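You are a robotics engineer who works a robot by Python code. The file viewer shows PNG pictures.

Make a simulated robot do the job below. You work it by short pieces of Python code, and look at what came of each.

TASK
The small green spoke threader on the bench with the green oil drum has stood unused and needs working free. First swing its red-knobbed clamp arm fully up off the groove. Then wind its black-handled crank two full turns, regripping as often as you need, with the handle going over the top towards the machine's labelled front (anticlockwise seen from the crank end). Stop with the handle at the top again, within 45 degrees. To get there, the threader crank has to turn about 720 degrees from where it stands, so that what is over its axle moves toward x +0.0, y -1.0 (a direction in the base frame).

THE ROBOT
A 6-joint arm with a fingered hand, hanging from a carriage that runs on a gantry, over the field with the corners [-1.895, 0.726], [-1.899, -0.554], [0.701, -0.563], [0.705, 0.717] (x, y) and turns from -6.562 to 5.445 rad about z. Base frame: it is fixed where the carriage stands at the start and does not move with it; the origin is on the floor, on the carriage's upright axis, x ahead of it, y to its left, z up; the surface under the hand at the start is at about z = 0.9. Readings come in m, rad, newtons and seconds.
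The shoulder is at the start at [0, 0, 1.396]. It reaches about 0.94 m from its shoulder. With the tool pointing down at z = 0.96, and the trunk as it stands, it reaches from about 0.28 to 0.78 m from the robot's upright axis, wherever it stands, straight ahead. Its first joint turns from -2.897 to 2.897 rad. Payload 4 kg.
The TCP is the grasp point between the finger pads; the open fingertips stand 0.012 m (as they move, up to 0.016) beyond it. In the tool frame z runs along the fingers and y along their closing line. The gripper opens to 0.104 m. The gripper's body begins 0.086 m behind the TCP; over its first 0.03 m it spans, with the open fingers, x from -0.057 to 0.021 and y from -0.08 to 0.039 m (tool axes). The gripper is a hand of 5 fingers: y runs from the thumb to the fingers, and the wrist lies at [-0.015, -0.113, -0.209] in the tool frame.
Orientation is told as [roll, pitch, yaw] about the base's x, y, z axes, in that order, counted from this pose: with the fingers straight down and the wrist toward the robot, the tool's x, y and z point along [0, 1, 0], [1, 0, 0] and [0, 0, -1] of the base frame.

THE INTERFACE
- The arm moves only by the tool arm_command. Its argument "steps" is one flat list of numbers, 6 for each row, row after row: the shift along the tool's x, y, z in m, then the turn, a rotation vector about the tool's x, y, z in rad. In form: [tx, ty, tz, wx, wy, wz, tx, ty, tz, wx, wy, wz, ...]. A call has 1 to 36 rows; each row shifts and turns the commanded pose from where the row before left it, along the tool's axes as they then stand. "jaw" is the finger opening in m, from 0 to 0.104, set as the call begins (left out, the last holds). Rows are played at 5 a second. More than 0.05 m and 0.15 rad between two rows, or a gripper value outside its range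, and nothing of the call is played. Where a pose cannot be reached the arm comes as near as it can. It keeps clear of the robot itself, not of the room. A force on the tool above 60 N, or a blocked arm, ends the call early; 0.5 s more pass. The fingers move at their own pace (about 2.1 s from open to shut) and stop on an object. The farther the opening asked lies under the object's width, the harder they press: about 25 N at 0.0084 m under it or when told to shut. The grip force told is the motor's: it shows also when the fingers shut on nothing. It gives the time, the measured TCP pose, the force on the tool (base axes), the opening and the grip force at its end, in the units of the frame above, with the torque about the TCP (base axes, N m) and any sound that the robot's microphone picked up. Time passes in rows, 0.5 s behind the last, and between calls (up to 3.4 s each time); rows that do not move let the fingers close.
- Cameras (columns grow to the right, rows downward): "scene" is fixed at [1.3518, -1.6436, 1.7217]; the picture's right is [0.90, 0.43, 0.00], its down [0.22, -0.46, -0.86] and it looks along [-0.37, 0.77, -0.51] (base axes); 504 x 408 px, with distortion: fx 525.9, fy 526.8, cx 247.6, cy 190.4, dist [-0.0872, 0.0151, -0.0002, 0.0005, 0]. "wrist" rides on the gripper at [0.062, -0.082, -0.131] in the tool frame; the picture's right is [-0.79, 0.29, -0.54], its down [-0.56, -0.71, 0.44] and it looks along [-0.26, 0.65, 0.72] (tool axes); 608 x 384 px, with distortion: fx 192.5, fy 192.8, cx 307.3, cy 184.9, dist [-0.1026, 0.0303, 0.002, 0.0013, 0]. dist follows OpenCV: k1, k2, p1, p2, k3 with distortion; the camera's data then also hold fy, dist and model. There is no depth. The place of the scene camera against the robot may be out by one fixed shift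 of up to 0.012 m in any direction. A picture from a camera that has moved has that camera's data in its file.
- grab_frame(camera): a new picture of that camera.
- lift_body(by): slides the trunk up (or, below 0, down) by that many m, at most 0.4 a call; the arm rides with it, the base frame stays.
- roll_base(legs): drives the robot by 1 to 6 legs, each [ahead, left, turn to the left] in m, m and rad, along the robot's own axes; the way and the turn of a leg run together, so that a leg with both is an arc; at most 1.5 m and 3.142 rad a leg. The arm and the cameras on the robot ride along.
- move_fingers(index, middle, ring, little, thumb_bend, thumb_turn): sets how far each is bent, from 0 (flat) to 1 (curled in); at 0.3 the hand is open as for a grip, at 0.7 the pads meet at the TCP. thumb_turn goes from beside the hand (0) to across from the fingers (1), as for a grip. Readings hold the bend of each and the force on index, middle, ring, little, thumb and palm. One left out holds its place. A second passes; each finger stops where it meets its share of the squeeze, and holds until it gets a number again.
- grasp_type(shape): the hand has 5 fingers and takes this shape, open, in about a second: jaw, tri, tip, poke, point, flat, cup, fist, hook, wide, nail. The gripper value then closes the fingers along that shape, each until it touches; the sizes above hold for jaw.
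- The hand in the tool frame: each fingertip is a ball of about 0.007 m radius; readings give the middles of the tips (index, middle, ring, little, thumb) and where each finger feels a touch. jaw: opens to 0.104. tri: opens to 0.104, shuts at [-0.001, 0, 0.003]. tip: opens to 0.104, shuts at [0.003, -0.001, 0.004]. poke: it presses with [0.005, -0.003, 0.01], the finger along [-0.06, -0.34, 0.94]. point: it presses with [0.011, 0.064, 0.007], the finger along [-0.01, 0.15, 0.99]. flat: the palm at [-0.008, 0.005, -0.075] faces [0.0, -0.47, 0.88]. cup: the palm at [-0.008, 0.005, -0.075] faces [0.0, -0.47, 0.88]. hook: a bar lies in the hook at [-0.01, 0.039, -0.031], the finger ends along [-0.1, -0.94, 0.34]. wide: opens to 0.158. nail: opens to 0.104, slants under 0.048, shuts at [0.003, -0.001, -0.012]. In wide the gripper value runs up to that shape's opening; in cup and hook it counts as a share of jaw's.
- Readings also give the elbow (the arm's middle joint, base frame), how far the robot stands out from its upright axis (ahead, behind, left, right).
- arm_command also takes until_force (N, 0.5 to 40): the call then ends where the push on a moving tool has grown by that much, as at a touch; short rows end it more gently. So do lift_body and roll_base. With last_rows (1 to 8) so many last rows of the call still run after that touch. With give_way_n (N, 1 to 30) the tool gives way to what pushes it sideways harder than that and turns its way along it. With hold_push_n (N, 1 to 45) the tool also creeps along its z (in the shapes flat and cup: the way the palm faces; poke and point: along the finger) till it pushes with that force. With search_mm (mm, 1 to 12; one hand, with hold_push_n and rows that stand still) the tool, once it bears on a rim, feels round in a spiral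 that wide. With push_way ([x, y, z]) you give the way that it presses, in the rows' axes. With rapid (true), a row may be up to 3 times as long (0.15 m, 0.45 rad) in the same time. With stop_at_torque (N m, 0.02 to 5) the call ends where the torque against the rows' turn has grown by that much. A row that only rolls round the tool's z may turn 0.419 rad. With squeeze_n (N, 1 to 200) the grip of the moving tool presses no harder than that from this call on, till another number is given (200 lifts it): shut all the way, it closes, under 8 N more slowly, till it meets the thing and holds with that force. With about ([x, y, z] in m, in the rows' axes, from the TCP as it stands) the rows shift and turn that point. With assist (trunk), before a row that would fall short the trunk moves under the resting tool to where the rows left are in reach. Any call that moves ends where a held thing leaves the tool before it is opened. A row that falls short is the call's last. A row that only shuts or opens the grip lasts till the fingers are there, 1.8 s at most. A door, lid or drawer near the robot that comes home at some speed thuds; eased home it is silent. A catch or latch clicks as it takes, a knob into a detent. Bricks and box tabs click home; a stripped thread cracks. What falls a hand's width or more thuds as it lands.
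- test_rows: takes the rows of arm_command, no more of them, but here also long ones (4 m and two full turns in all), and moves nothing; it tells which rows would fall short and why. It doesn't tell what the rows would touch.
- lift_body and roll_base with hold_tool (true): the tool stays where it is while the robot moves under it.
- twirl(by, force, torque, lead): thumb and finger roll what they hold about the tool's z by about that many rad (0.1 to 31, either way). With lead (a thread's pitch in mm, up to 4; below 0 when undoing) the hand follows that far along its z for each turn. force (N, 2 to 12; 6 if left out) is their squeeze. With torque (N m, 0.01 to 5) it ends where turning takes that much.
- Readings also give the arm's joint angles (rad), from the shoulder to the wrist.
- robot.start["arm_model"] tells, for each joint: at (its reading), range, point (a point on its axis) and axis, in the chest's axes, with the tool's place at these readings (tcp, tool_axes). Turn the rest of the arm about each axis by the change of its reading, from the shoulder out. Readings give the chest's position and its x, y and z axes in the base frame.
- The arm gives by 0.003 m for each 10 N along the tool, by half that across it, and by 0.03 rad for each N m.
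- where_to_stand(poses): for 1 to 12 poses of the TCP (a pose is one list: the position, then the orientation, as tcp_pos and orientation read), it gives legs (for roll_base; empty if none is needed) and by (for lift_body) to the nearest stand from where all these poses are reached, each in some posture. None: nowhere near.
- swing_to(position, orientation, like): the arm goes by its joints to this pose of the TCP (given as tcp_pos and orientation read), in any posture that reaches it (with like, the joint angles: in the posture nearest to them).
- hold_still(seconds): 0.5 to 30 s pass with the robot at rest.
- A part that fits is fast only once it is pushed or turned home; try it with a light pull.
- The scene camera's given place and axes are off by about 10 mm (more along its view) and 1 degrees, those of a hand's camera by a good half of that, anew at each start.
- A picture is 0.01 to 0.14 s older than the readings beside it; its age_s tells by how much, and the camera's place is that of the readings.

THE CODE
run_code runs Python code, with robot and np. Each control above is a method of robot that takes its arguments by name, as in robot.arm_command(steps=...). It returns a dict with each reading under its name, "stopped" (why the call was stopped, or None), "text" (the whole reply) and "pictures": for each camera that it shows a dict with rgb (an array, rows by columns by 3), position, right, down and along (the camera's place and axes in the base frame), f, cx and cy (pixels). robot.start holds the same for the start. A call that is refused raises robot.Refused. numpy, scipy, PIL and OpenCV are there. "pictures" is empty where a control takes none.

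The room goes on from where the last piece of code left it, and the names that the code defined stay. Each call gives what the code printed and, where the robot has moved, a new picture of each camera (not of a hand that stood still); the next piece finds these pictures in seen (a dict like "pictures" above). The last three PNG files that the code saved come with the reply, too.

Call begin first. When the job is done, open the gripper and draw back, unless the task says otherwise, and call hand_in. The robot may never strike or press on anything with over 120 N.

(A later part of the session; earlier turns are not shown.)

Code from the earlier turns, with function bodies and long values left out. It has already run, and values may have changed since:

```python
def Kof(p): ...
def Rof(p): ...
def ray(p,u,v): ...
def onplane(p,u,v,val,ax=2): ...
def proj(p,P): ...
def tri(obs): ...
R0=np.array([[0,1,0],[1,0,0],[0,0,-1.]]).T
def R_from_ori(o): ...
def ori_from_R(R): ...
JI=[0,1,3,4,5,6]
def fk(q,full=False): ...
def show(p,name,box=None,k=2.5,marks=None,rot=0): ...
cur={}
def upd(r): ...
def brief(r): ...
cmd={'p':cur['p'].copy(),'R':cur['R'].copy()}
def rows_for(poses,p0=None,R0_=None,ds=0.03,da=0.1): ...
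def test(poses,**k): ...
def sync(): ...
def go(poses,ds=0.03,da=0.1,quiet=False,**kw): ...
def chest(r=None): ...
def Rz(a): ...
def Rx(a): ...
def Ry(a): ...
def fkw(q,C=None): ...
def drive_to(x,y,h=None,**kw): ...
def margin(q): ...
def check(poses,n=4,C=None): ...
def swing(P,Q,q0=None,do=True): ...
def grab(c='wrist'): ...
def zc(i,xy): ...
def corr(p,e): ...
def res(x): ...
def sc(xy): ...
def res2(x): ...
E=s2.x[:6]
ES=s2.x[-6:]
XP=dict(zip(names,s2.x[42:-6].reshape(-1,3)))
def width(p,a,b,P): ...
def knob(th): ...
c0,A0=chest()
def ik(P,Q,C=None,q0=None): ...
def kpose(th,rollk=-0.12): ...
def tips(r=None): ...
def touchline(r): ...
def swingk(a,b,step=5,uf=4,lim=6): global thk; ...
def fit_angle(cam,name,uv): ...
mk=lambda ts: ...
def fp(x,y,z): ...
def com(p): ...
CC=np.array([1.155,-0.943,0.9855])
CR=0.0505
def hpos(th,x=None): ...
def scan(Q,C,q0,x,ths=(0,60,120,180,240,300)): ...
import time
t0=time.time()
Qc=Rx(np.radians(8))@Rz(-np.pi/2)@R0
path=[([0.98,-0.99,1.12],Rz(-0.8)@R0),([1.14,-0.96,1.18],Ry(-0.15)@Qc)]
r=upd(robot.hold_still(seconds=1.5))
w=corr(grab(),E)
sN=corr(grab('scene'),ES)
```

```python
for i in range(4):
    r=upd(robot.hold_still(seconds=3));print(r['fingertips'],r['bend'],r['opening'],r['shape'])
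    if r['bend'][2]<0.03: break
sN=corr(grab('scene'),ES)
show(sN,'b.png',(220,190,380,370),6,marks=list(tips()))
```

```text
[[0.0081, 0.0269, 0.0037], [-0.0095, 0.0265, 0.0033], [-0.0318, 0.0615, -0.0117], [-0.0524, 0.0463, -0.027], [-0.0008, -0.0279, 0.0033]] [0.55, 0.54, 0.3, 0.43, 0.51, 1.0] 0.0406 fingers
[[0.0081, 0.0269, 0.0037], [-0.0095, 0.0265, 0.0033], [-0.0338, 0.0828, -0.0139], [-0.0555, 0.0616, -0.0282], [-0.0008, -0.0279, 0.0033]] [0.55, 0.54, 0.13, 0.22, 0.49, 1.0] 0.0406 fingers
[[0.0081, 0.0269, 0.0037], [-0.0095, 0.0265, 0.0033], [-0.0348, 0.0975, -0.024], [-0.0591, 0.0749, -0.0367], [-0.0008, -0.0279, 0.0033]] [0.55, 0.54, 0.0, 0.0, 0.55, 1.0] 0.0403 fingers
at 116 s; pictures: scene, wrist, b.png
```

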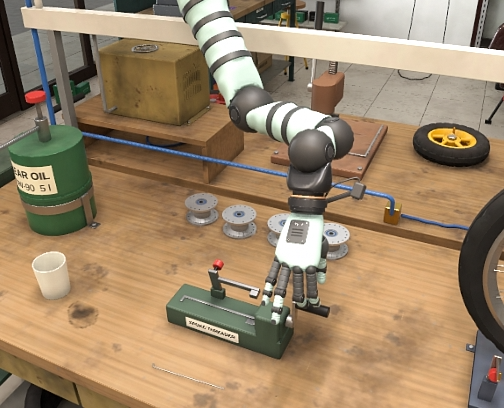

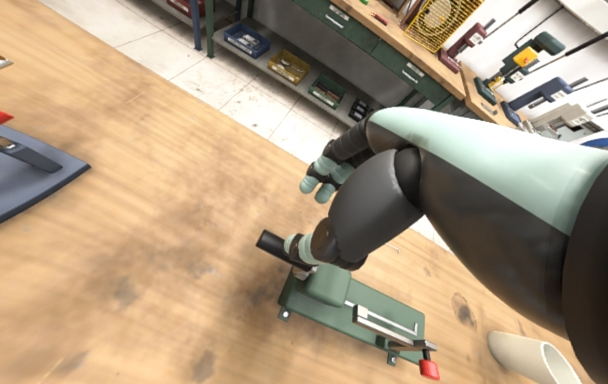

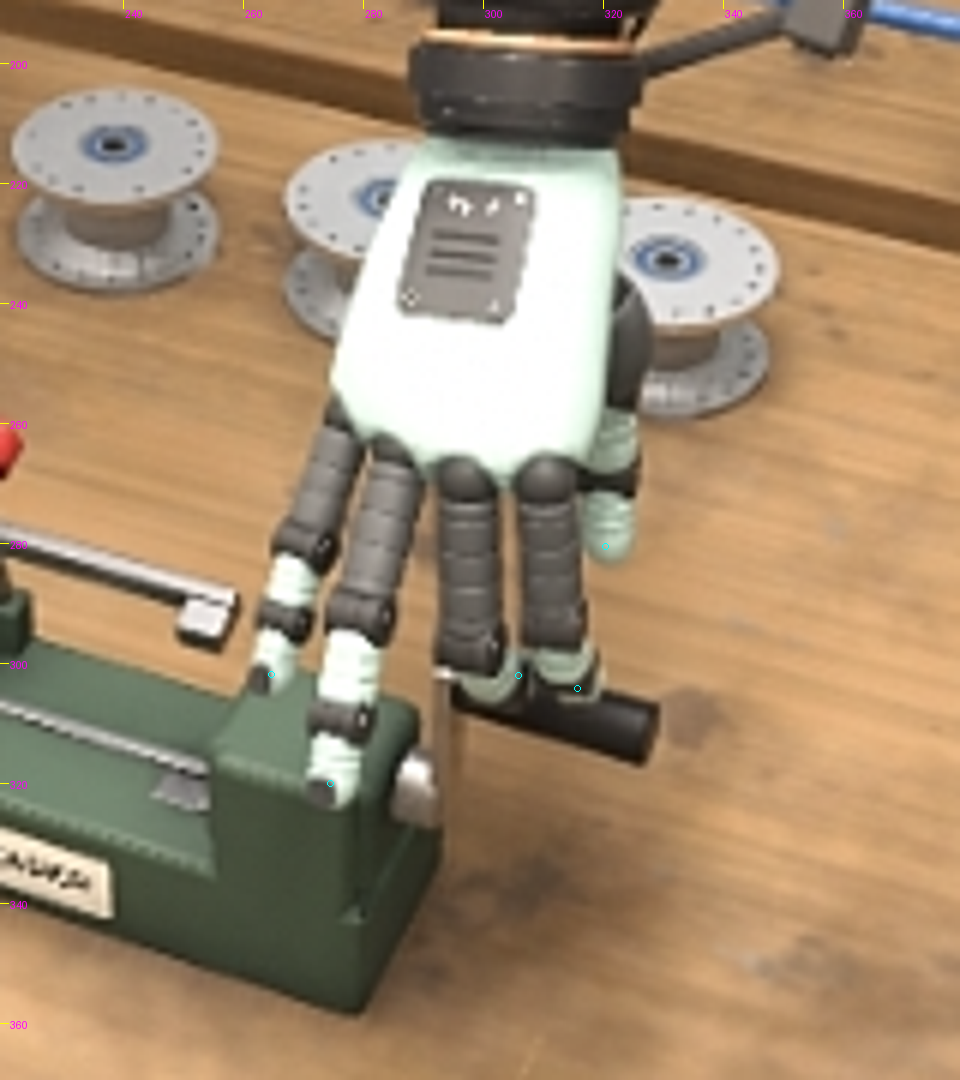

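```python
GP=np.array([0.0,-0.0005,0.003])
XG=1.162
def cpose(th,l0=2,l1=6,roll=0):
    lean=l0+l1*np.cos(np.radians(th-220))
    Q=Ry(np.radians(lean))@Rx(np.radians(roll))@Rz(-np.pi/2)@R0
    return hpos(th,XG)-Q@GP,Q
def segd(p,a,b):
    t=np.clip((p-a)@(b-a)/((b-a)@(b-a)),0,1);return np.linalg.norm(p-a-t*(b-a))
def clear(P,Q):
    out=9
    for a,b,rad in [([-0.048,0.012,-0.078],[-0.059,0.075,-0.037],0.008),([-0.03,0.02,-0.074],[-0.035,0.0975,-0.024],0.009),([-0.045,-0.02,-0.1],[-0.048,0.012,-0.078],0.012)]:
        for s_ in np.linspace(0,1,15):
            p=P+Q@(np.array(a)+s_*(np.array(b)-a))
            dr=np.hypot(p[1]-CC[1],p[2]-CC[2])-0.012;dx=p[0]-1.116
            dh=np.hypot(max(dr,0),max(dx,0))
            d=np.maximum(np.maximum(np.array([1.04,-0.972,0.9])-p,p-np.array([1.097,-0.916,1.001])),0)
            out=min(out,dh-rad,np.linalg.norm(d)-rad)
    return out
c0,A0=chest()
for zs in (1.565,1.545,1.525):
  for l0,l1,roll in ((0,0,0),(2,6,0),(2,8,0),(4,8,0),(2,8,8)):
    C=(np.array([c0[0],c0[1],zs]),A0);q=[-0.4,0.6,0,0.9,1.1,-0.9,0];qs=[];w=0;cl=9
    for th in range(0,360,30):
        P,Q=cpose(th,l0,l1,roll);q,e=ik(P,Q,C,q);w=max(w,e);qs.append(q[JI])
    cl=min(clear(*cpose(th,l0,l1,roll)) for th in range(120,300,10))
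    print(zs,l0,l1,roll,'err',round(w,4),'clear',round(cl,4),np.round(np.min(qs,0),2),np.round(np.max(qs,0),2))
```

```text
1.565 0 0 0 err 0.0 clear -0.0014 [-0.53  0.54  0.46  0.75 -0.93 -0.04] [-0.33  0.73  1.01  1.24 -0.68  0.45]
1.565 2 6 0 err 0.0054 clear 0.0059 [-0.55  0.58  0.12  0.72 -0.95 -0.04] [-0.32  0.87  1.05  1.25 -0.58  0.52]
1.565 2 8 0 err 0.0089 clear 0.0079 [-0.55  0.55  0.12  0.73 -0.95 -0.03] [-0.32  0.87  1.08  1.25 -0.58  0.51]
1.565 4 8 0 err 0.0136 clear 0.0097 [-0.55  0.58  0.11  0.74 -0.94 -0.05] [-0.32  0.87  1.03  1.26 -0.59  0.49]
1.565 2 8 8 err 0.0099 clear 0.0049 [-0.49  0.6   0.11  0.62 -1.1  -0.06] [-0.26  0.9   1.05  1.21 -0.7   0.52]
1.545 0 0 0 err 0.0 clear -0.0014 [-0.53  0.55  0.62  0.82 -0.95 -0.14] [-0.34  0.69  1.06  1.32 -0.76  0.35]
1.545 2 6 0 err 0.0 clear 0.0059 [-0.55  0.59  0.31  0.83 -0.97 -0.14] [-0.33  0.81  1.09  1.33 -0.69  0.4 ]
1.545 2 8 0 err 0.0017 clear 0.0079 [-0.55  0.57  0.12  0.82 -0.98 -0.13] [-0.32  0.89  1.13  1.33 -0.64  0.47]
1.545 4 8 0 err 0.0065 clear 0.0097 [-0.56  0.6   0.1   0.79 -0.97 -0.15] [-0.33  0.91  1.08  1.34 -0.62  0.45]
1.545 2 8 8 err 0.003 clear 0.0049 [-0.5   0.62  0.12  0.69 -1.12 -0.17] [-0.27  0.92  1.08  1.31 -0.76  0.47]
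1.525 0 0 0 err 0.0 clear -0.0014 [-0.54  0.55  0.72  0.9  -0.97 -0.24] [-0.34  0.69  1.1   1.41 -0.82  0.26]
1.525 2 6 0 err 0.0 clear 0.0059 [-0.55  0.61  0.5   0.91 -0.98 -0.24] [-0.33  0.75  1.13  1.41 -0.78  0.26]
1.525 2 8 0 err 0.0 clear 0.0079 [-0.56  0.59  0.4   0.91 -1.   -0.23] [-0.33  0.79  1.16  1.42 -0.76  0.28]
1.525 4 8 0 err 0.0 clear 0.0097 [-0.56  0.62  0.12  0.89 -0.98 -0.25] [-0.34  0.92  1.11  1.43 -0.67  0.4 ]
1.525 2 8 8 err 0.0 clear 0.0049 [-0.5   0.64  0.34  0.82 -1.14 -0.28] [-0.27  0.85  1.1   1.41 -0.87  0.31]
at 116 s; pictures: none, as the robot has not moved
```

```python
_cp=cpose
def cpose(th): return _cp(th,2,7,-2)
P,Q=cpose(0)
if check([(P+[0,0,0.035],Q)]):
    go([(P+[0,0,0.035],Q)],ds=0.01,until_force=4)
    r=upd(robot.lift_body(by=-0.035,until_force=4));sync();brief(r);print(r['chest position'])
    if not r['stopped']:
        r=go([(P,Q)]*2,until_force=4);print(tips())
w=corr(grab(),E);sN=corr(grab('scene'),ES)
show(sN,'b.png',(220,210,380,390),6,marks=list(tips()))
show(w,'a.png',(200,100,480,384),4,marks=[XP['boltR'],XP['boltL'],[1.178,-0.943,1.036],[1.117,-0.943,1.036]])
```

```text
q [-0.45  0.58  1.14  1.29 -0.95 -0.15] elbow [ 0.9158 -0.6472  1.2727] wrist [ 1.1348 -0.8228  1.2779]
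worst 0.0 margin 0.18
t 117.5 tcp [1.1604, -0.9423, 1.0737] ori [0.058, -0.03, -1.574] F [-0.1, 0.1, -0.3] T [0.03, 0.04, 0.01] open 0.0403 gf 0.0 ff [0.0, 0.0, 0.0, 0.1, 0.0, 0.1] q [-0.449, 0.583, 0.0, 1.147, 1.29, -0.949, -0.152] elbow [0.9171, -0.6455, 1.2725] STOP None
    ["joints allow a turn about the tool's z of: [0.524, -0.698]"]
t 120.3 tcp [1.1616, -0.9439, 1.0394] ori [0.058, -0.029, -1.574] F [0.6, 0.4, 0.3] T [-0.01, 0.02, 0.02] open 0.0403 gf 0.2 ff [0.1, 0.0, 0.0, 0.1, 0.1, 0.0] q [-0.449, 0.585, 0.0, 1.152, 1.297, -0.953, -0.162] elbow [0.9172, -0.645, 1.2364] STOP None
[0.6974, -0.5524, 1.5289]
t 120.9 tcp [1.1601, -0.9413, 1.0393] ori [0.063, -0.039, -1.574] F [0.6, -0.9, 0.4] T [0.0, -0.01, -0.01] open 0.0403 gf 0.0 ff [0.1, 0.0, 0.0, 0.0, 0.0, 0.0] q [-0.452, 0.576, 0.0, 1.159, 1.292, -0.944, -0.154] elbow [0.9125, -0.6473, 1.2346] STOP None
    ["joints allow a turn about the tool's z of: [0.524, -0.698]"]
[[ 1.1683 -0.9683  1.0372]
 [ 1.1507 -0.9679  1.0364]
 [ 1.1235 -1.0378  1.0648]
 [ 1.0986 -1.0147  1.0751]
 [ 1.1596 -0.9135  1.0349]]
at 121 s; pictures: scene, wrist, b.png, a.png
```

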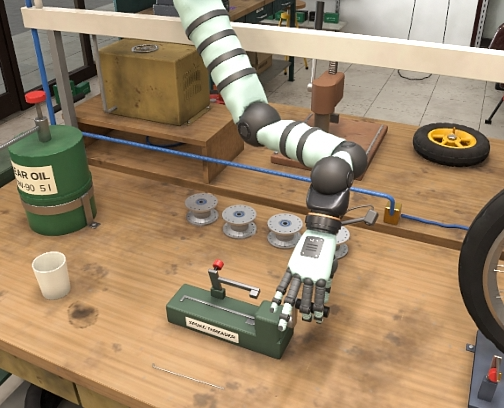

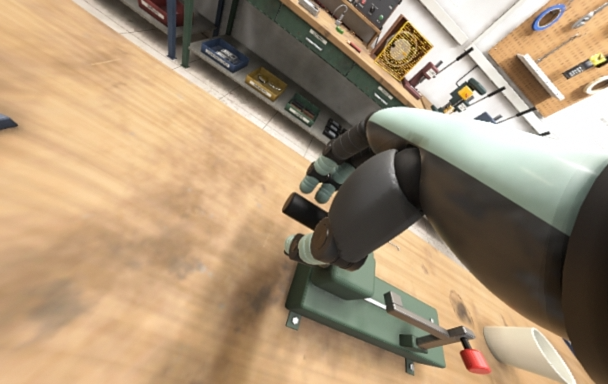

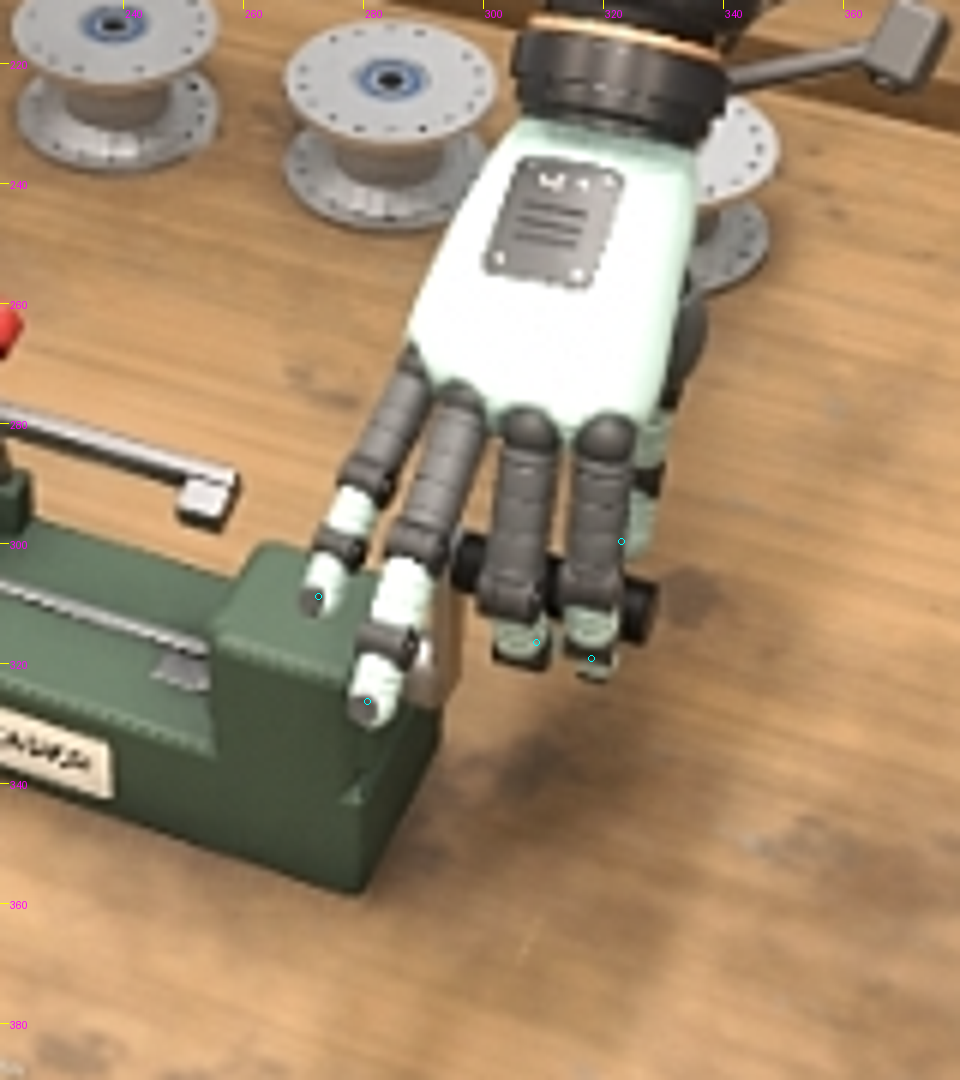

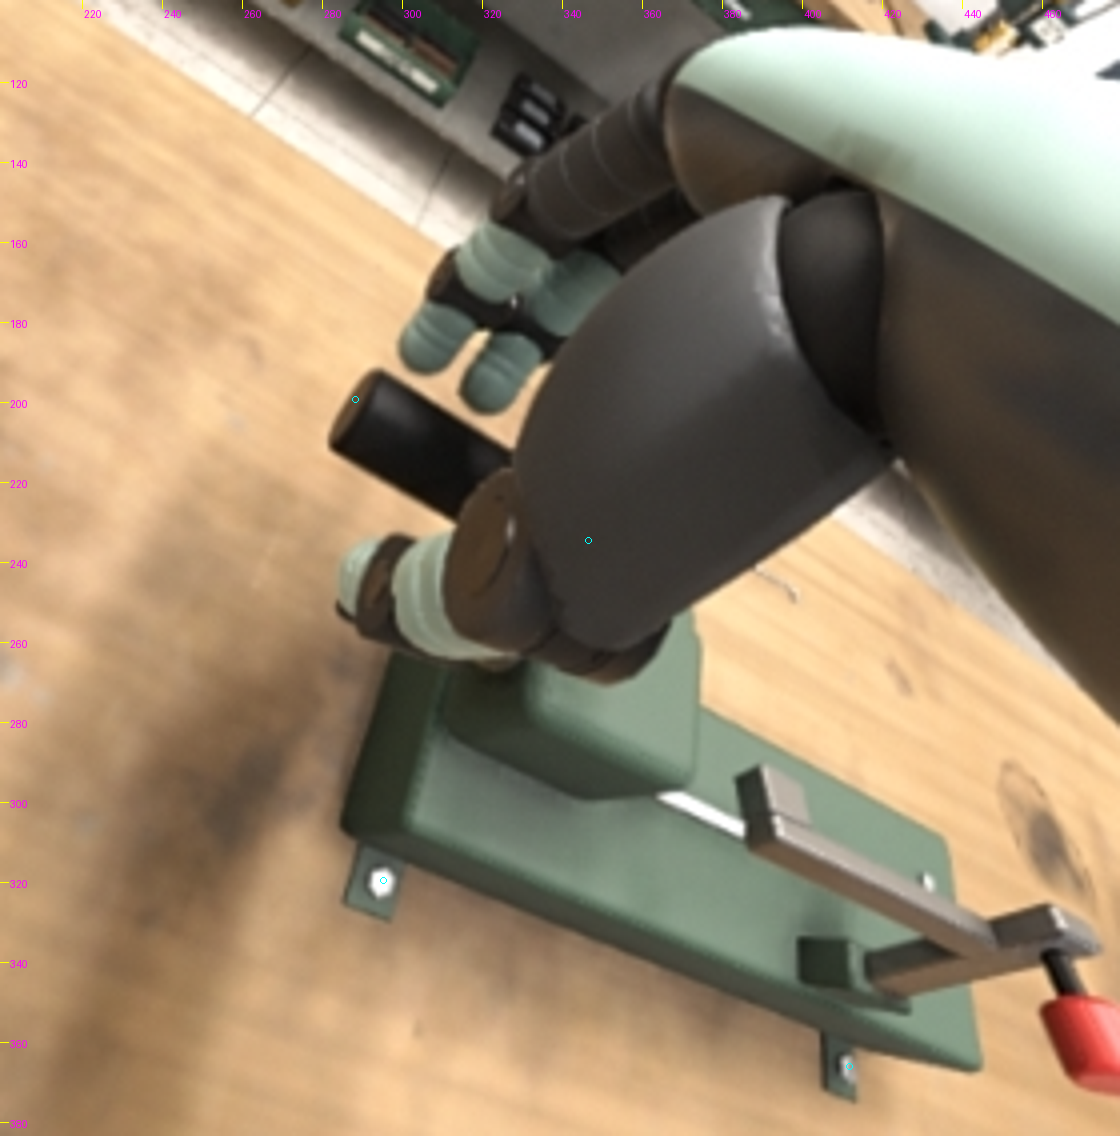

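```python
def nudge(d,**kw):
    # shift the robot's own aim without changing my record of it
    row=np.r_[cmd['R'].T@np.array(d,float),0,0,0]
    return upd(robot.arm_command(steps=row.tolist()+[0]*6,**kw))
r=nudge([0.0015,-0.001,-0.001],squeeze_n=16);brief(r)
r=upd(robot.move_fingers(index=0.72,middle=0.72,thumb_bend=0.72));brief(r)
for i in range(3):
    r=upd(robot.hold_still(seconds=1));print(r['bend'],r['opening'],r['gripper_force'],r['finger forces'],r['wrist_force'],touchline(r))
print(tips())
w=corr(grab(),E)
show(w,'a.png',(240,130,400,290),7)
```

```text
t 121.4 tcp [1.161, -0.9438, 1.0377] ori [0.06, -0.041, -1.572] F [0.9, 0.1, -0.4] T [-0.01, 0.04, -0.02] open 0.0403 gf 0.0 ff [0.0, 0.1, 0.1, 0.1, 0.1, 0.1] q [-0.45, 0.581, 0.0, 1.147, 1.279, -0.942, -0.141] elbow [0.9143, -0.6423, 1.237] STOP None
    ["joints allow a turn about the tool's z of: [0.524, -0.698]"]
t 122.6 tcp [1.1625, -0.9419, 1.0381] ori [0.06, -0.039, -1.57] F [-0.7, 2.0, 0.5] T [0.04, -0.01, 0.04] open 0.0148 gf 10.1 ff [4.8, 4.4, 0.1, 0.0, 10.9, 0.1] q [-0.45, 0.579, 0.0, 1.15, 1.281, -0.944, -0.143] elbow [0.9143, -0.6423, 1.237] STOP None
    ['mean force: [-0.21, 1.45, 0.2]', 'touch: [[0.0069, 0.0119, 0.0037], [-0.0102, 0.0119, 0.0038], -, -, [0.0018, -0.0074, 0.0038]]']
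[0.61, 0.62, 0.0, 0.0, 0.7, 1.0] 0.0148 10.0 [4.8, 4.4, 0.1, 0.1, 11.0, 0.0] [-0.8, 2.2, -0.9] ['touch: [[0.0073, 0.0119, 0.0031], [-0.01, 0.0119, 0.0048], -, -, [0.001, -0.0075, 0.0038]]']
[0.61, 0.62, 0.0, 0.0, 0.7, 1.0] 0.0148 10.0 [4.8, 4.5, 0.0, 0.1, 10.9, 0.0] [-1.1, 2.4, 0.3] ['touch: [[0.0076, 0.0123, 0.0041], [-0.0105, 0.0129, 0.004], -, -, [0.0023, -0.0069, 0.0043]]']
[0.61, 0.62, 0.0, 0.0, 0.7, 1.0] 0.0148 10.1 [4.7, 4.5, 0.0, 0.0, 11.0, 0.1] [-1.1, 2.1, 0.3] ['touch: [[0.0072, 0.012, 0.0042], [-0.0095, 0.0118, 0.0038], -, -, [0.0015, -0.007, 0.0044]]']
[[ 1.1701 -0.9595  1.0345]
 [ 1.1524 -0.9592  1.0328]
 [ 1.1263 -1.0388  1.0637]
 [ 1.1013 -1.0158  1.074 ]
 [ 1.165  -0.9297  1.0331]]
at 126 s; pictures: scene, wrist, a.png
```

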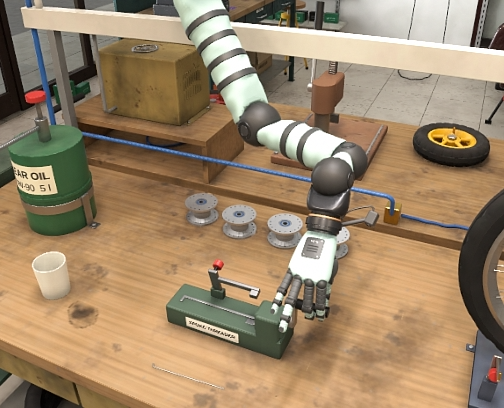

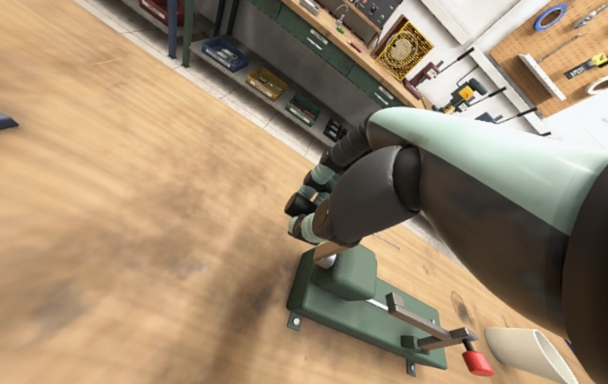

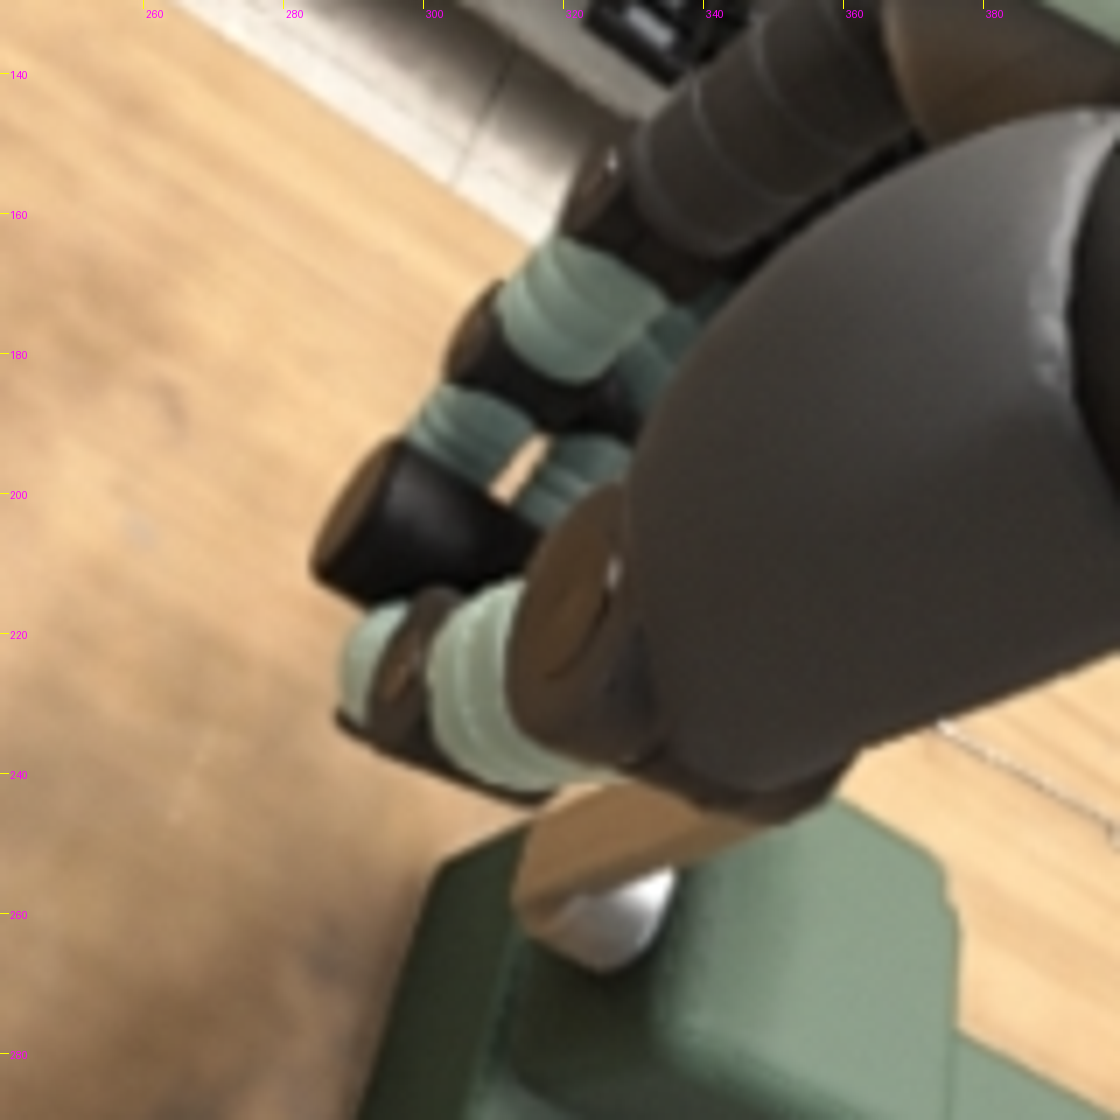

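```python
import re
LOG=[];thc=0
def touches(r):
    l=touchline(r)
    if not l: return [None]*5
    return [None if x=='-' else np.array(eval(x)) for x in re.findall(r'\[[^\[\]]*\]|(?<![\d\[ ]\s)-(?=[,\]])|(?<=, )-(?=[,\]])',l[0][7:][1:])][:5]
def wind(a,b,step=15,sub=5,uf=None,lim=12):
    global thc
    for t in np.arange(a+step,b+0.1,step):
        n=int(round(step/sub))
        kw={} if uf is None else {'until_force':uf}
        r=go([cpose(x) for x in np.linspace(t-step,t,n+1)[1:]]+[cpose(t)]*2,quiet=True,**kw)
        thc=t;F=np.array(r.get('mean force',r['wrist_force']));rad=hpos(t)-CC;rad/=np.linalg.norm(rad);tan=np.array([0,-rad[2],rad[1]])
        LOG.append((t,r))
        print(t,'dP',np.round((cur['p']-cpose(t)[0])*1000,1),'Ft %.1f Fr %.1f Fx %.1f'%(F@tan,F@rad,F[0]),'open',r['opening'],'ff',r['finger forces'],touchline(r),r['stopped'] or '',[l for l in r['text'].split('\n') if 'sound' in l or 'heard' in l] or '')
        ff=r['finger forces']
        if r['stopped'] or r['opening']<0.010 or np.linalg.norm(F)>lim or max(ff[2],ff[3],ff[5])>0.8 or ff[4]<2: print('halt');break
def look():
    w=corr(grab(),E);sN=corr(grab('scene'),ES)
    show(sN,'b.png',(230,240,380,400),7,marks=[hpos(thc,1.178),hpos(thc,1.117)])
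    show(w,'a.png',(240,110,440,310),5.5,marks=[hpos(thc,1.178),[1.116,CC[1],CC[2]]])
    return w,sN
wind(0,60,uf=12)
look();
```

```text
15.0 dP [ 0.4  2.7 -3. ] Ft -3.9 Fr -1.6 Fx 0.1 open 0.0144 ff [3.6, 3.9, 0.0, 0.0, 10.6, 0.0] ['touch: [[0.007, 0.0113, 0.0043], [-0.0098, 0.0105, 0.0023], -, -, [0.0024, -0.0083, 0.0031]]']  
30.0 dP [-0.   2.4 -2.6] Ft -5.2 Fr -2.8 Fx 0.8 open 0.0138 ff [3.3, 3.5, 0.1, 0.0, 10.9, 0.0] ['touch: [[0.0071, 0.0113, 0.0023], [-0.01, 0.0099, 0.0029], -, -, [0.0034, -0.0078, 0.0034]]']  
45.0 dP [ 0.7  4.9 -2.5] Ft -5.1 Fr -5.1 Fx 0.6 open 0.0121 ff [2.4, 2.3, 0.0, 0.1, 10.7, 0.0] ['touch: [[0.0061, 0.0098, 0.0006], [-0.0098, 0.0093, 0.0008], -, -, [0.0031, -0.0077, 0.0018]]']  
60.0 dP [ 1.   4.  -3.7] Ft -3.7 Fr -6.2 Fx 0.2 open 0.0089 ff [1.8, 2.5, 0.0, 0.0, 10.1, 0.0] ['touch: [[0.007, 0.0093, -0.0009], [-0.0099, 0.0077, 0.0007], -, -, [0.0033, -0.009, -0.0019]]']  
halt
at 131 s; pictures: scene, wrist, b.png, a.png
```

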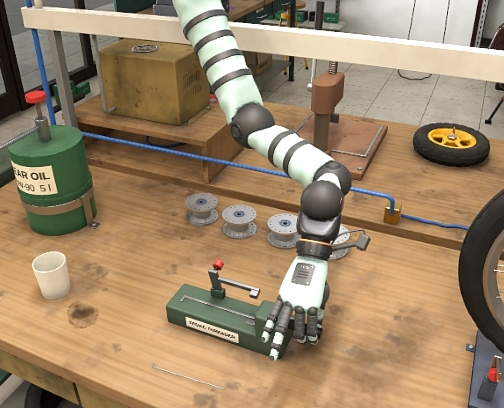

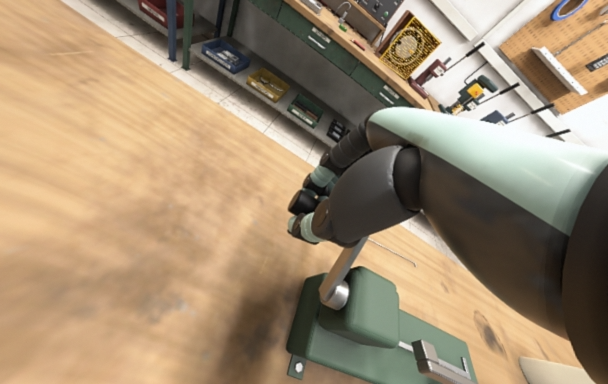

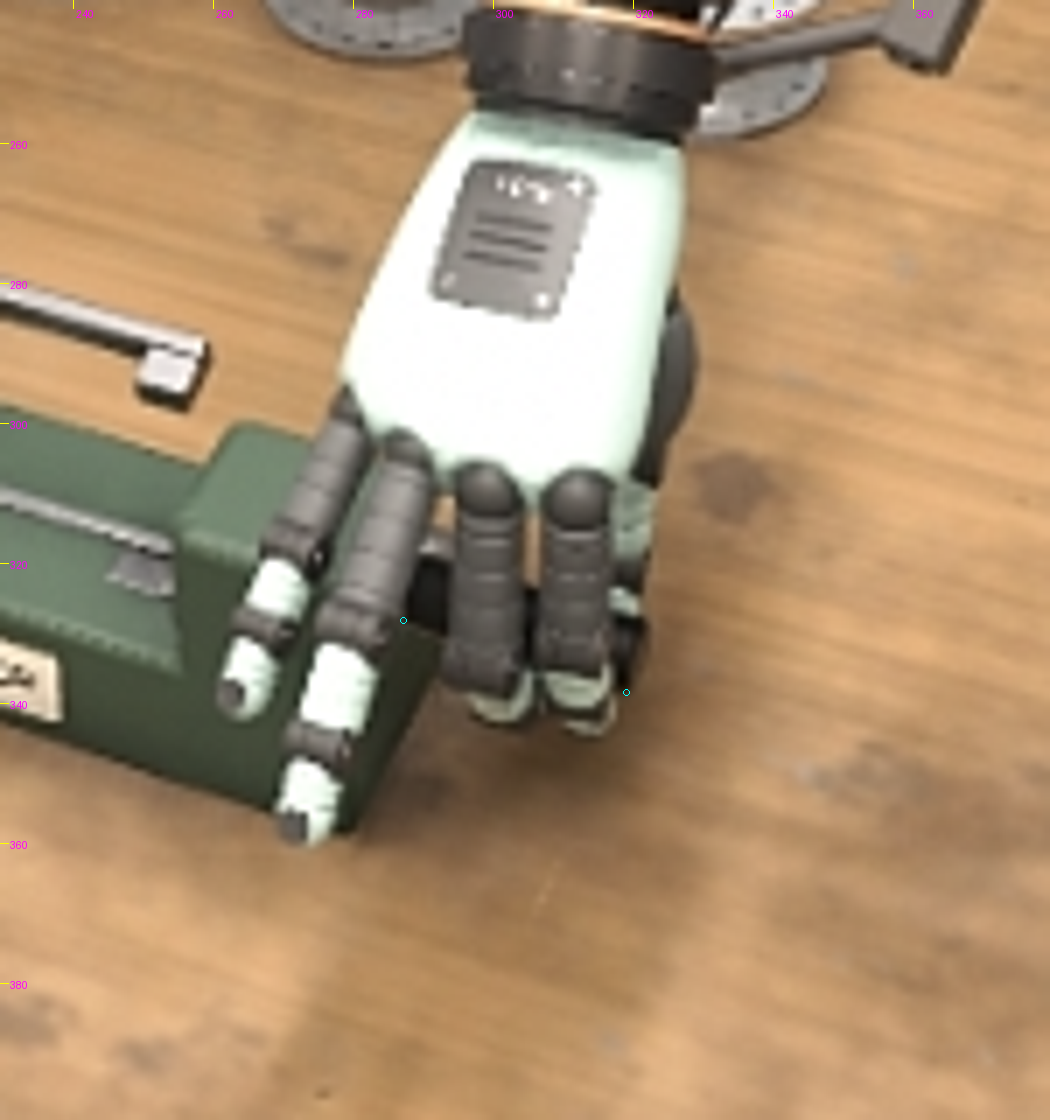

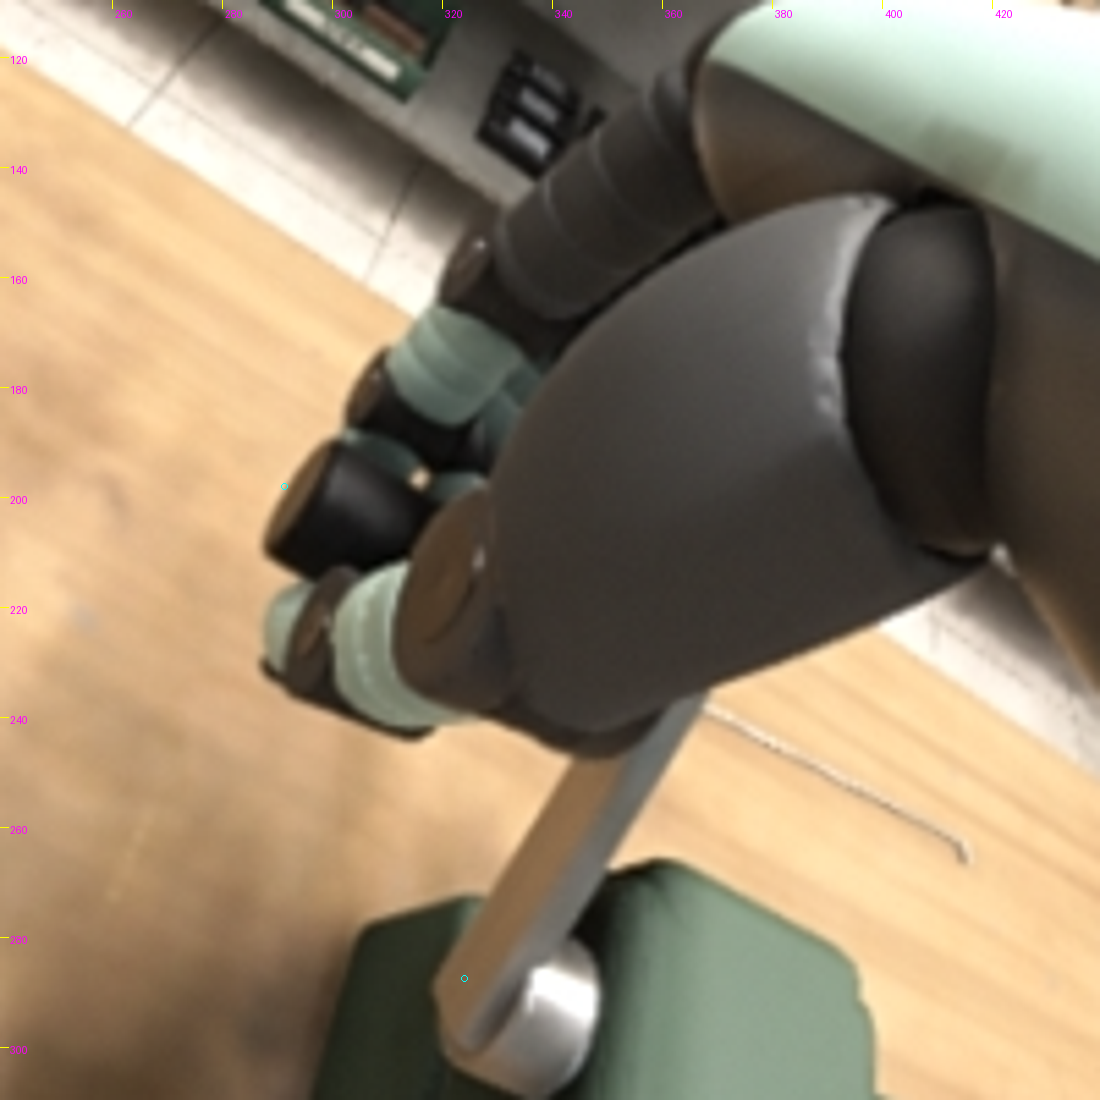

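```python
print([k for k in cur['r'] if k not in robot.start]);print(cur['r'].get('touch'))
r=upd(robot.move_fingers(index=0.55,middle=0.55,thumb_bend=0.57));brief(r)
r=upd(robot.hold_still(seconds=1.5));print(r['bend'],r['fingertips'],r['opening'],r['wrist_force'])
wA,sA2=look()
def spose(th,roll,lean,gp=GP):
    Q=Ry(np.radians(lean))@Rx(np.radians(roll))@Rz(-np.pi/2)@R0
    return hpos(th,XG)-Q@gp,Q
C=chest()
for th in range(0,360,45):
    s_=''
    for lean in (-6,0,6):
        ok=[];q=[-0.4,0.6,0,0.9,1.1,-0.9,0]
        for roll in range(-40,41,10):
            P,Q=spose(th,roll,lean);q,e=ik(P,Q,C,q)
            if e<3e-4 and margin(q)>0.04 and q[3]>0.3: ok.append(f"{roll}"+('' if clear(P,Q)>0.004 else '*'))
        s_+=f" | lean {lean}: "+' '.join(ok)
    print(th,s_)
```

```text
['mean force', 'touch', "joints allow a turn about the tool's z of"]
[[0.007, 0.0093, -0.0009], [-0.0099, 0.0077, 0.0007], None, None, [0.0033, -0.009, -0.0019]]
t 131.7 tcp [1.1617, -0.987, 1.0126] ori [0.084, -0.039, -1.57] F [0.2, 0.4, -0.3] T [0.0, 0.02, 0.01] open 0.0435 gf 0.1 ff [0.1, 0.1, 0.0, 0.0, 0.1, 0.1] q [-0.354, 0.592, 0.0, 1.026, 1.014, -0.906, 0.068] elbow [0.9102, -0.6717, 1.2388] STOP None
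    ['mean force: [0.15, 1.92, -0.28]']
[0.55, 0.55, 0.0, 0.0, 0.57, 1.0] [[0.0083, 0.0271, 0.004], [-0.0105, 0.0274, 0.004], [-0.0348, 0.0975, -0.024], [-0.0591, 0.0749, -0.0367], [-0.0009, -0.032, 0.0023]] 0.0449 [-0.3, -0.1, -0.2]
0  | lean -6: -40 -30 -20 -10 0 10 20 30 | lean 0: -40 -30 -20 -10 0 10 20 30 | lean 6: -40 -30 -20 -10 0 10 20 30 40
45  | lean -6: -40 -30 -20 -10 0 10 20 30 40 | lean 0: -40 -30 -20 -10 0 10 20 30 | lean 6: -40 -30 -20 -10 0 10 20
90  | lean -6: -30 -20 -10 0 10 20 30 | lean 0: -30 -20 -10 0 10 20 | lean 6: -20 -10 0 10
135  | lean -6: -20 -10 0 10 20 30 | lean 0: -20 -10 0 10 20 | lean 6: -10 0
180  | lean -6: -20* -10* 0* 10* 20* 30 | lean 0: -20* -10 0 10 20 30 | lean 6: -10 0 10
225  | lean -6: -30 -20* -10* 0* 10* 20* 30* 40* | lean 0: -30 -20 -10* 0* 10* 20* 30 40 | lean 6: -20 -10 0 10 20 30
270  | lean -6: -40 -30 -20 -10 0 10* 20* 30* | lean 0: -30 -20 -10 0 10 20* 30* | lean 6: -30 -20 -10 0 10 20* 30* 40*
315  | lean -6: -40 -30 -20 -10 0 10 20 30 | lean 0: -40 -30 -20 -10 0 10 20 30 | lean 6: -40 -30 -20 -10 10 20 30 40
at 133 s; pictures: scene, wrist, b.png, a.png
```

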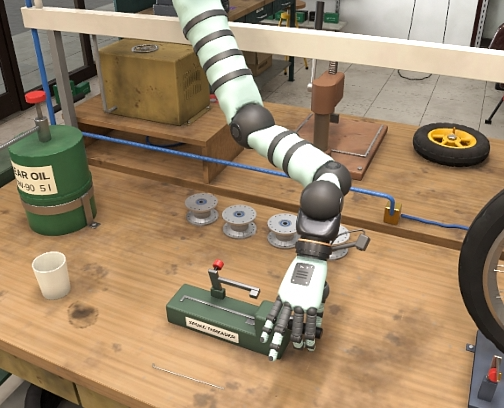

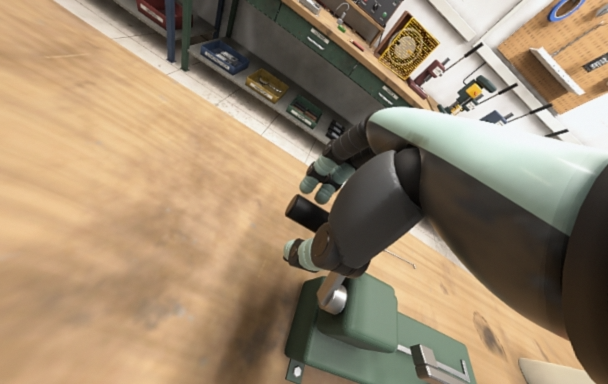

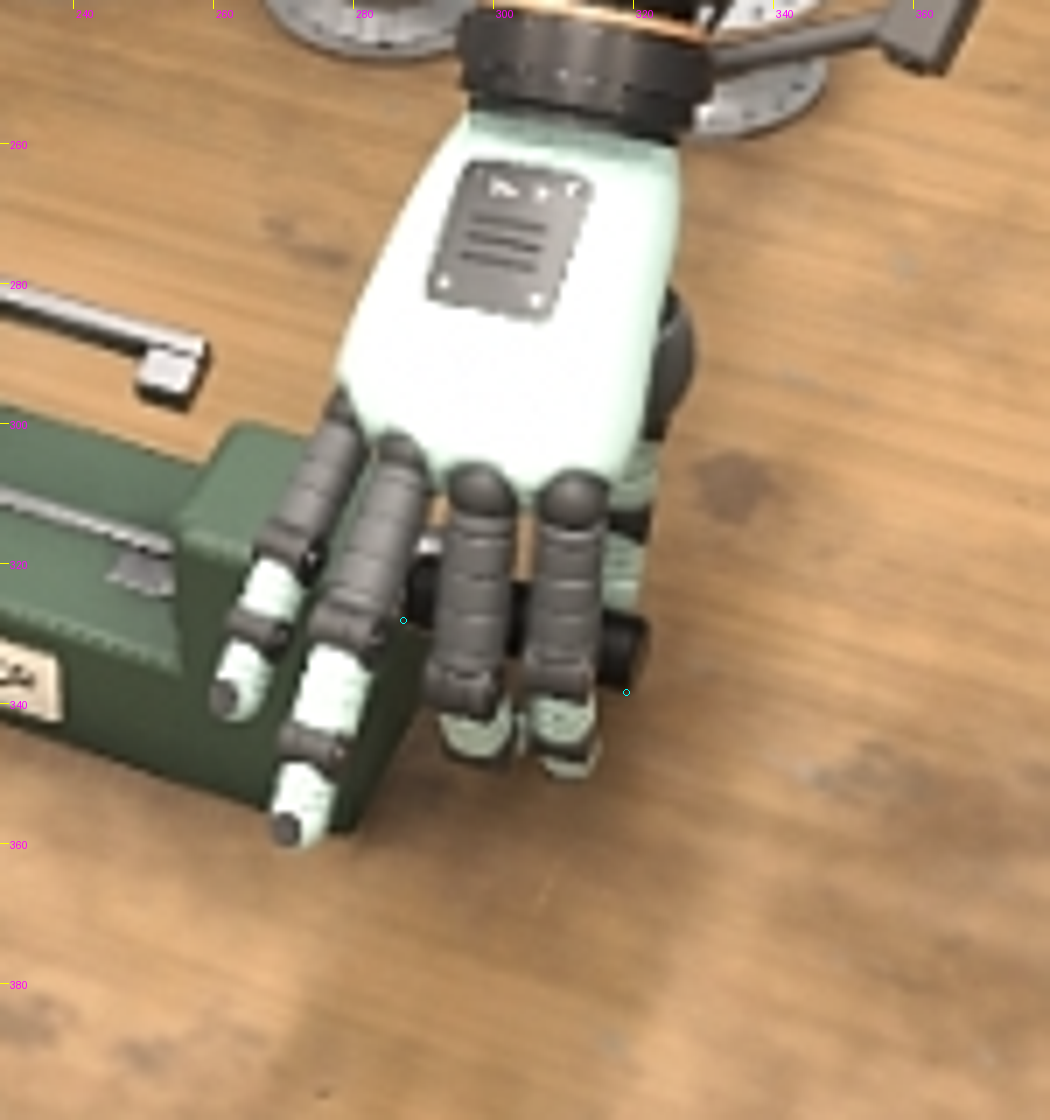

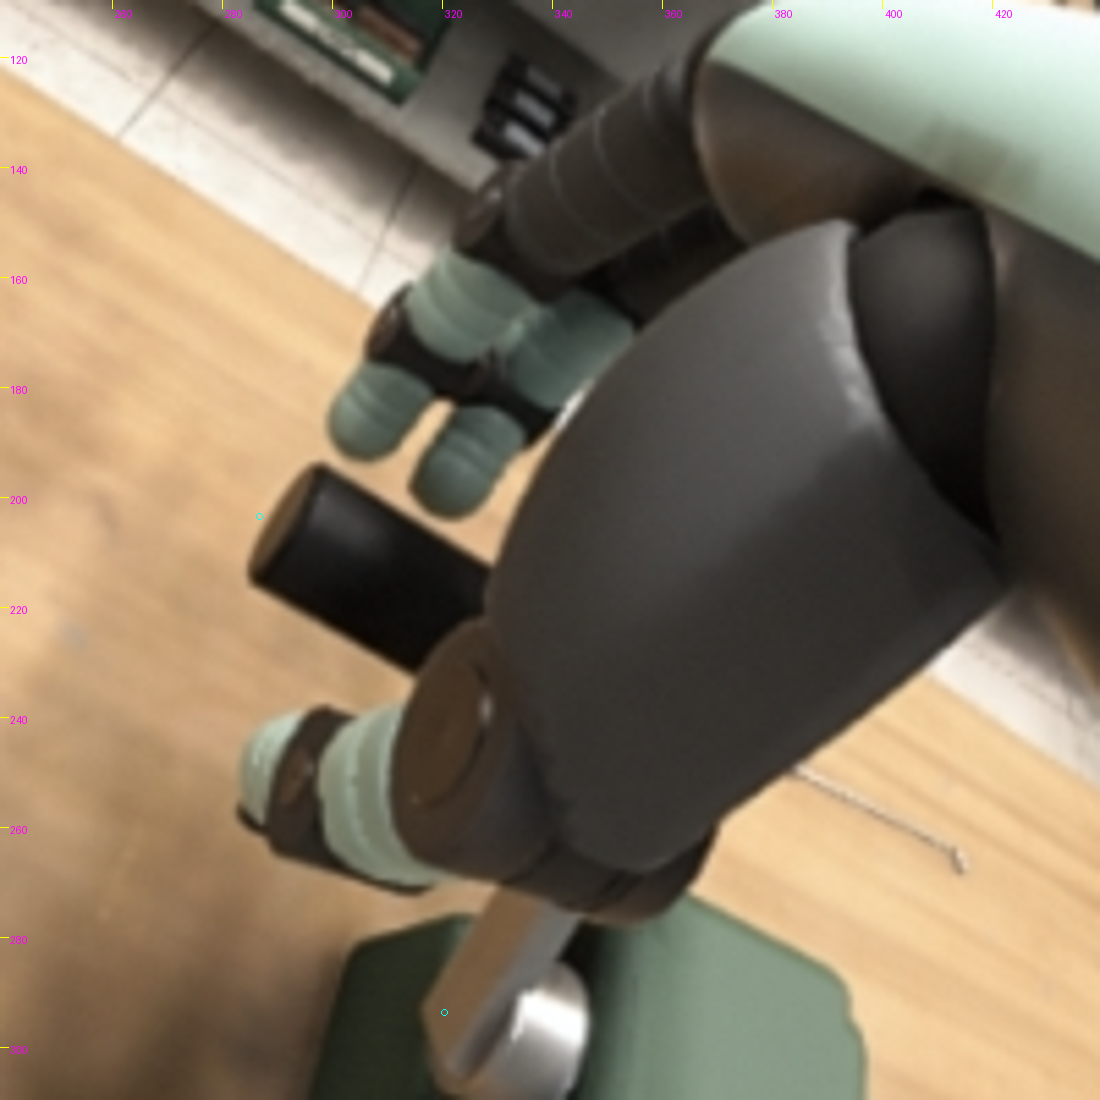

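```python
def ang(P): return np.degrees(np.arctan2(-(P[1]-CC[1]),P[2]-CC[2]))%360,np.hypot(P[1]-CC[1],P[2]-CC[2])
a=onplane(wA,291.1,204.2,1.178,0);b=onplane(sA2,319.9,333.1,1.178,0);X,e=tri([(wA,291.1,204.2),(sA2,319.9,333.1)])
print(a,ang(a),b,ang(b),X,e,ang(X))
GP=np.array([0.0,0.001,0.0028])
def spose(th,roll,lean,gp=None):
    gp=GP if gp is None else gp
    Q=Rx(np.radians(roll))@Ry(np.radians(lean))@Rz(-np.pi/2)@R0
    return hpos(th,XG)-Q@gp,Q
def benchclear(P,Q):
    return min((P+Q@np.array(p))[2]-rad-0.9 for p,rad in [([-0.035,0.0975,-0.024],0.008),([-0.059,0.075,-0.037],0.008),([0.008,0.027,0.004],0.009),([-0.01,0.027,0.004],0.009),([0,-0.032,0.003],0.011),([0,0.043,-0.03],0.012),([0,-0.05,-0.03],0.016)])
STROKES=[(53,100,-28,-2),(100,143,-23,-2),(143,183,-20,0),(183,218,-12,6),(218,258,-22,6),(258,310,-30,0),(310,365,-33,-2),(365,413,-28,-2)]
prev=None
for a,b,r0,ln in STROKES:
    seq=[(t,r0+t-a,ln) for t in np.linspace(a,b,5)]
    if prev: seq=[(a,prev[0]+(r0-prev[0])*s_,prev[1]+(ln-prev[1])*s_) for s_ in (0.2,0.4,0.6,0.8)]+seq
    q=[-0.4,0.6,0,0.9,1.1,-0.9,0];w=0;m=9;cl=9;bc=9;e4=9
    for x in seq:
        P,Q=spose(*x);q,e=ik(P,Q,C,q);w=max(w,e);m=min(m,margin(q));cl=min(cl,clear(P,Q));bc=min(bc,benchclear(P,Q));e4=min(e4,q[3])
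    print(a,b,r0,r0+b-a,ln,'err %.4f margin %.2f elbow %.2f clear %.4f bench %.4f'%(w,m,e4,cl,bc))
    prev=(r0+b-a,ln)
```

```text
[ 1.178  -0.9771  1.0261] (np.float64(40.03713877898842), np.float64(0.05306034413896729)) [ 1.178  -0.9843  1.0217] (np.float64(48.71360582337981), np.float64(0.05490642348432718)) [ 1.1769 -0.9819  1.0194] [0.0005, 0.0005] (np.float64(48.96577529269337), np.float64(0.0516329235262273))
53 100 -28 19 -2 err 0.0000 margin 0.32 elbow 0.66 clear 0.0631 bench 0.0578
100 143 -23 20 -2 err 0.0000 margin 0.43 elbow 0.61 clear 0.0308 bench 0.0258
143 183 -20 20 0 err 0.0000 margin 0.45 elbow 0.51 clear 0.0072 bench 0.0160
183 218 -12 23 6 err 0.0000 margin 0.33 elbow 0.37 clear 0.0094 bench 0.0170
218 258 -22 18 6 err 0.0006 margin 0.11 elbow 0.15 clear 0.0032 bench 0.0222
258 310 -30 22 0 err 0.0000 margin 0.11 elbow 0.68 clear 0.0041 bench 0.0473
310 365 -33 22 -2 err 0.0000 margin 0.09 elbow 0.86 clear 0.0357 bench 0.0888
365 413 -28 20 -2 err 0.0000 margin 0.17 elbow 0.78 clear 0.0713 bench 0.0965
at 133 s; pictures: none, as the robot has not moved
```

```python
state={'th':49.0,'roll':-2.0,'lean':-4.6}
def handle_from_touch(r):
    T=r.get('touch')
    if not T or T[4] is None or (T[0] is None and T[1] is None): return None
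    f=np.mean([t for t in T[:2] if t is not None],0);t=np.array(T[4]);c=(f+t)/2
    ft=np.array(r['fingertips']);cs=[]
    for i in (0,1,4):
        if T[i] is not None:
            d=(np.array(T[i])-ft[i])[1:];cs.append(np.array(T[i])[1:]+0.0095*d/np.linalg.norm(d))
    c2=np.mean(cs,0);c[0]=0;c[2]=0.5*c[2]+0.5*c2[1]
    return c,np.array(r['tcp_pos'])+R_from_ori(r['orientation'])@c
def unwrap(a,ref): return a+360*np.round((ref-a)/360)
def rep(tag,r,th):
    F=np.array(r.get('mean force',r['wrist_force']));rad=(hpos(th)-CC)/CR;tan=np.array([0,-rad[2],rad[1]]);h=handle_from_touch(r)
    s_='%s Ft %.1f Fr %.1f Fx %.1f open %.4f ff %s'%(tag,F@tan,F@rad,F[0],r['opening'],r['finger forces'])
    a=None
    if h is not None:
        a,rr=ang(h[1]);a=unwrap(a,th);s_+=' in-hand %s angle %.1f r %.4f'%(np.round(h[0][1:]*1000,1),a,rr)
    print(s_,r['stopped'] or '',[l for l in r['text'].split('\n') if 'sound' in l or 'heard' in l] or '')
    ff=r['finger forces']
    bad=bool(r['stopped']) or np.linalg.norm(F)>14 or max(ff[2],ff[3],ff[5])>0.8
    return a,bad
def release():
    r=upd(robot.move_fingers(index=0.55,middle=0.55,thumb_bend=0.57));return r
def stroke(b,r0,ln,let_go=True):
    a=state['th']
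    n=max(2,int(np.ceil(abs(r0-state['roll'])/6)))
    r=go([spose(a,state['roll']+(r0-state['roll'])*s_,state['lean']+(ln-state['lean'])*s_) for s_ in np.linspace(0,1,n+1)[1:]]+[spose(a,r0,ln)],da=0.14,quiet=True,until_force=4)
    if r['stopped'] or max(r['finger forces'])>1: print('touch on the way');brief(r);return False
    state['roll']=r0;state['lean']=ln
    r=upd(robot.move_fingers(index=0.72,middle=0.72,thumb_bend=0.72))
    r=upd(robot.hold_still(seconds=0.5))
    am,bad=rep('grip ',r,a)
    if am is None or bad or r['opening']<0.011 or abs(am-a)>7: print('bad grip');return False
    d=b-am
    for d0,d1 in ((0,d/2),(d/2,d)):
        n=int(np.ceil((d1-d0)/4.5))
        r=go([spose(a+x,r0+x,ln) for x in np.linspace(d0,d1,n+1)[1:]]+[spose(a+d1,r0+d1,ln)]*2,quiet=True,until_force=12)
        a2,bad=rep('  %.0f'%(am+d1),r,am+d1);LOG.append((am+d1,r))
        state['roll']=r0+d1;state['th']=a2 if a2 is not None else am+d1
        if bad or a2 is None: print('halt');return False
    if let_go: release()
    return True
stroke(98,-29,-2)
thc=state['th'];print(state);look();
```

```text
grip  Ft -2.0 Fr 0.2 Fx -1.2 open 0.0151 ff [5.2, 5.5, 0.0, 0.0, 11.5, 0.1] in-hand [3.  5.2] angle 50.6 r 0.0515  
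  74 Ft -2.5 Fr -0.8 Fx -1.1 open 0.0150 ff [5.2, 5.1, 0.0, 0.0, 11.7, 0.0] in-hand [3.1 5.3] angle 75.3 r 0.0518  
  98 Ft -3.2 Fr -2.4 Fx -1.5 open 0.0150 ff [4.8, 5.0, 0.0, 0.0, 12.3, 0.0] in-hand [3.  5.7] angle 99.9 r 0.0515  
{'th': np.float64(99.89124473150714), 'roll': np.float64(18.353586392309218), 'lean': -2}
at 141 s; pictures: scene, wrist, b.png, a.png
```

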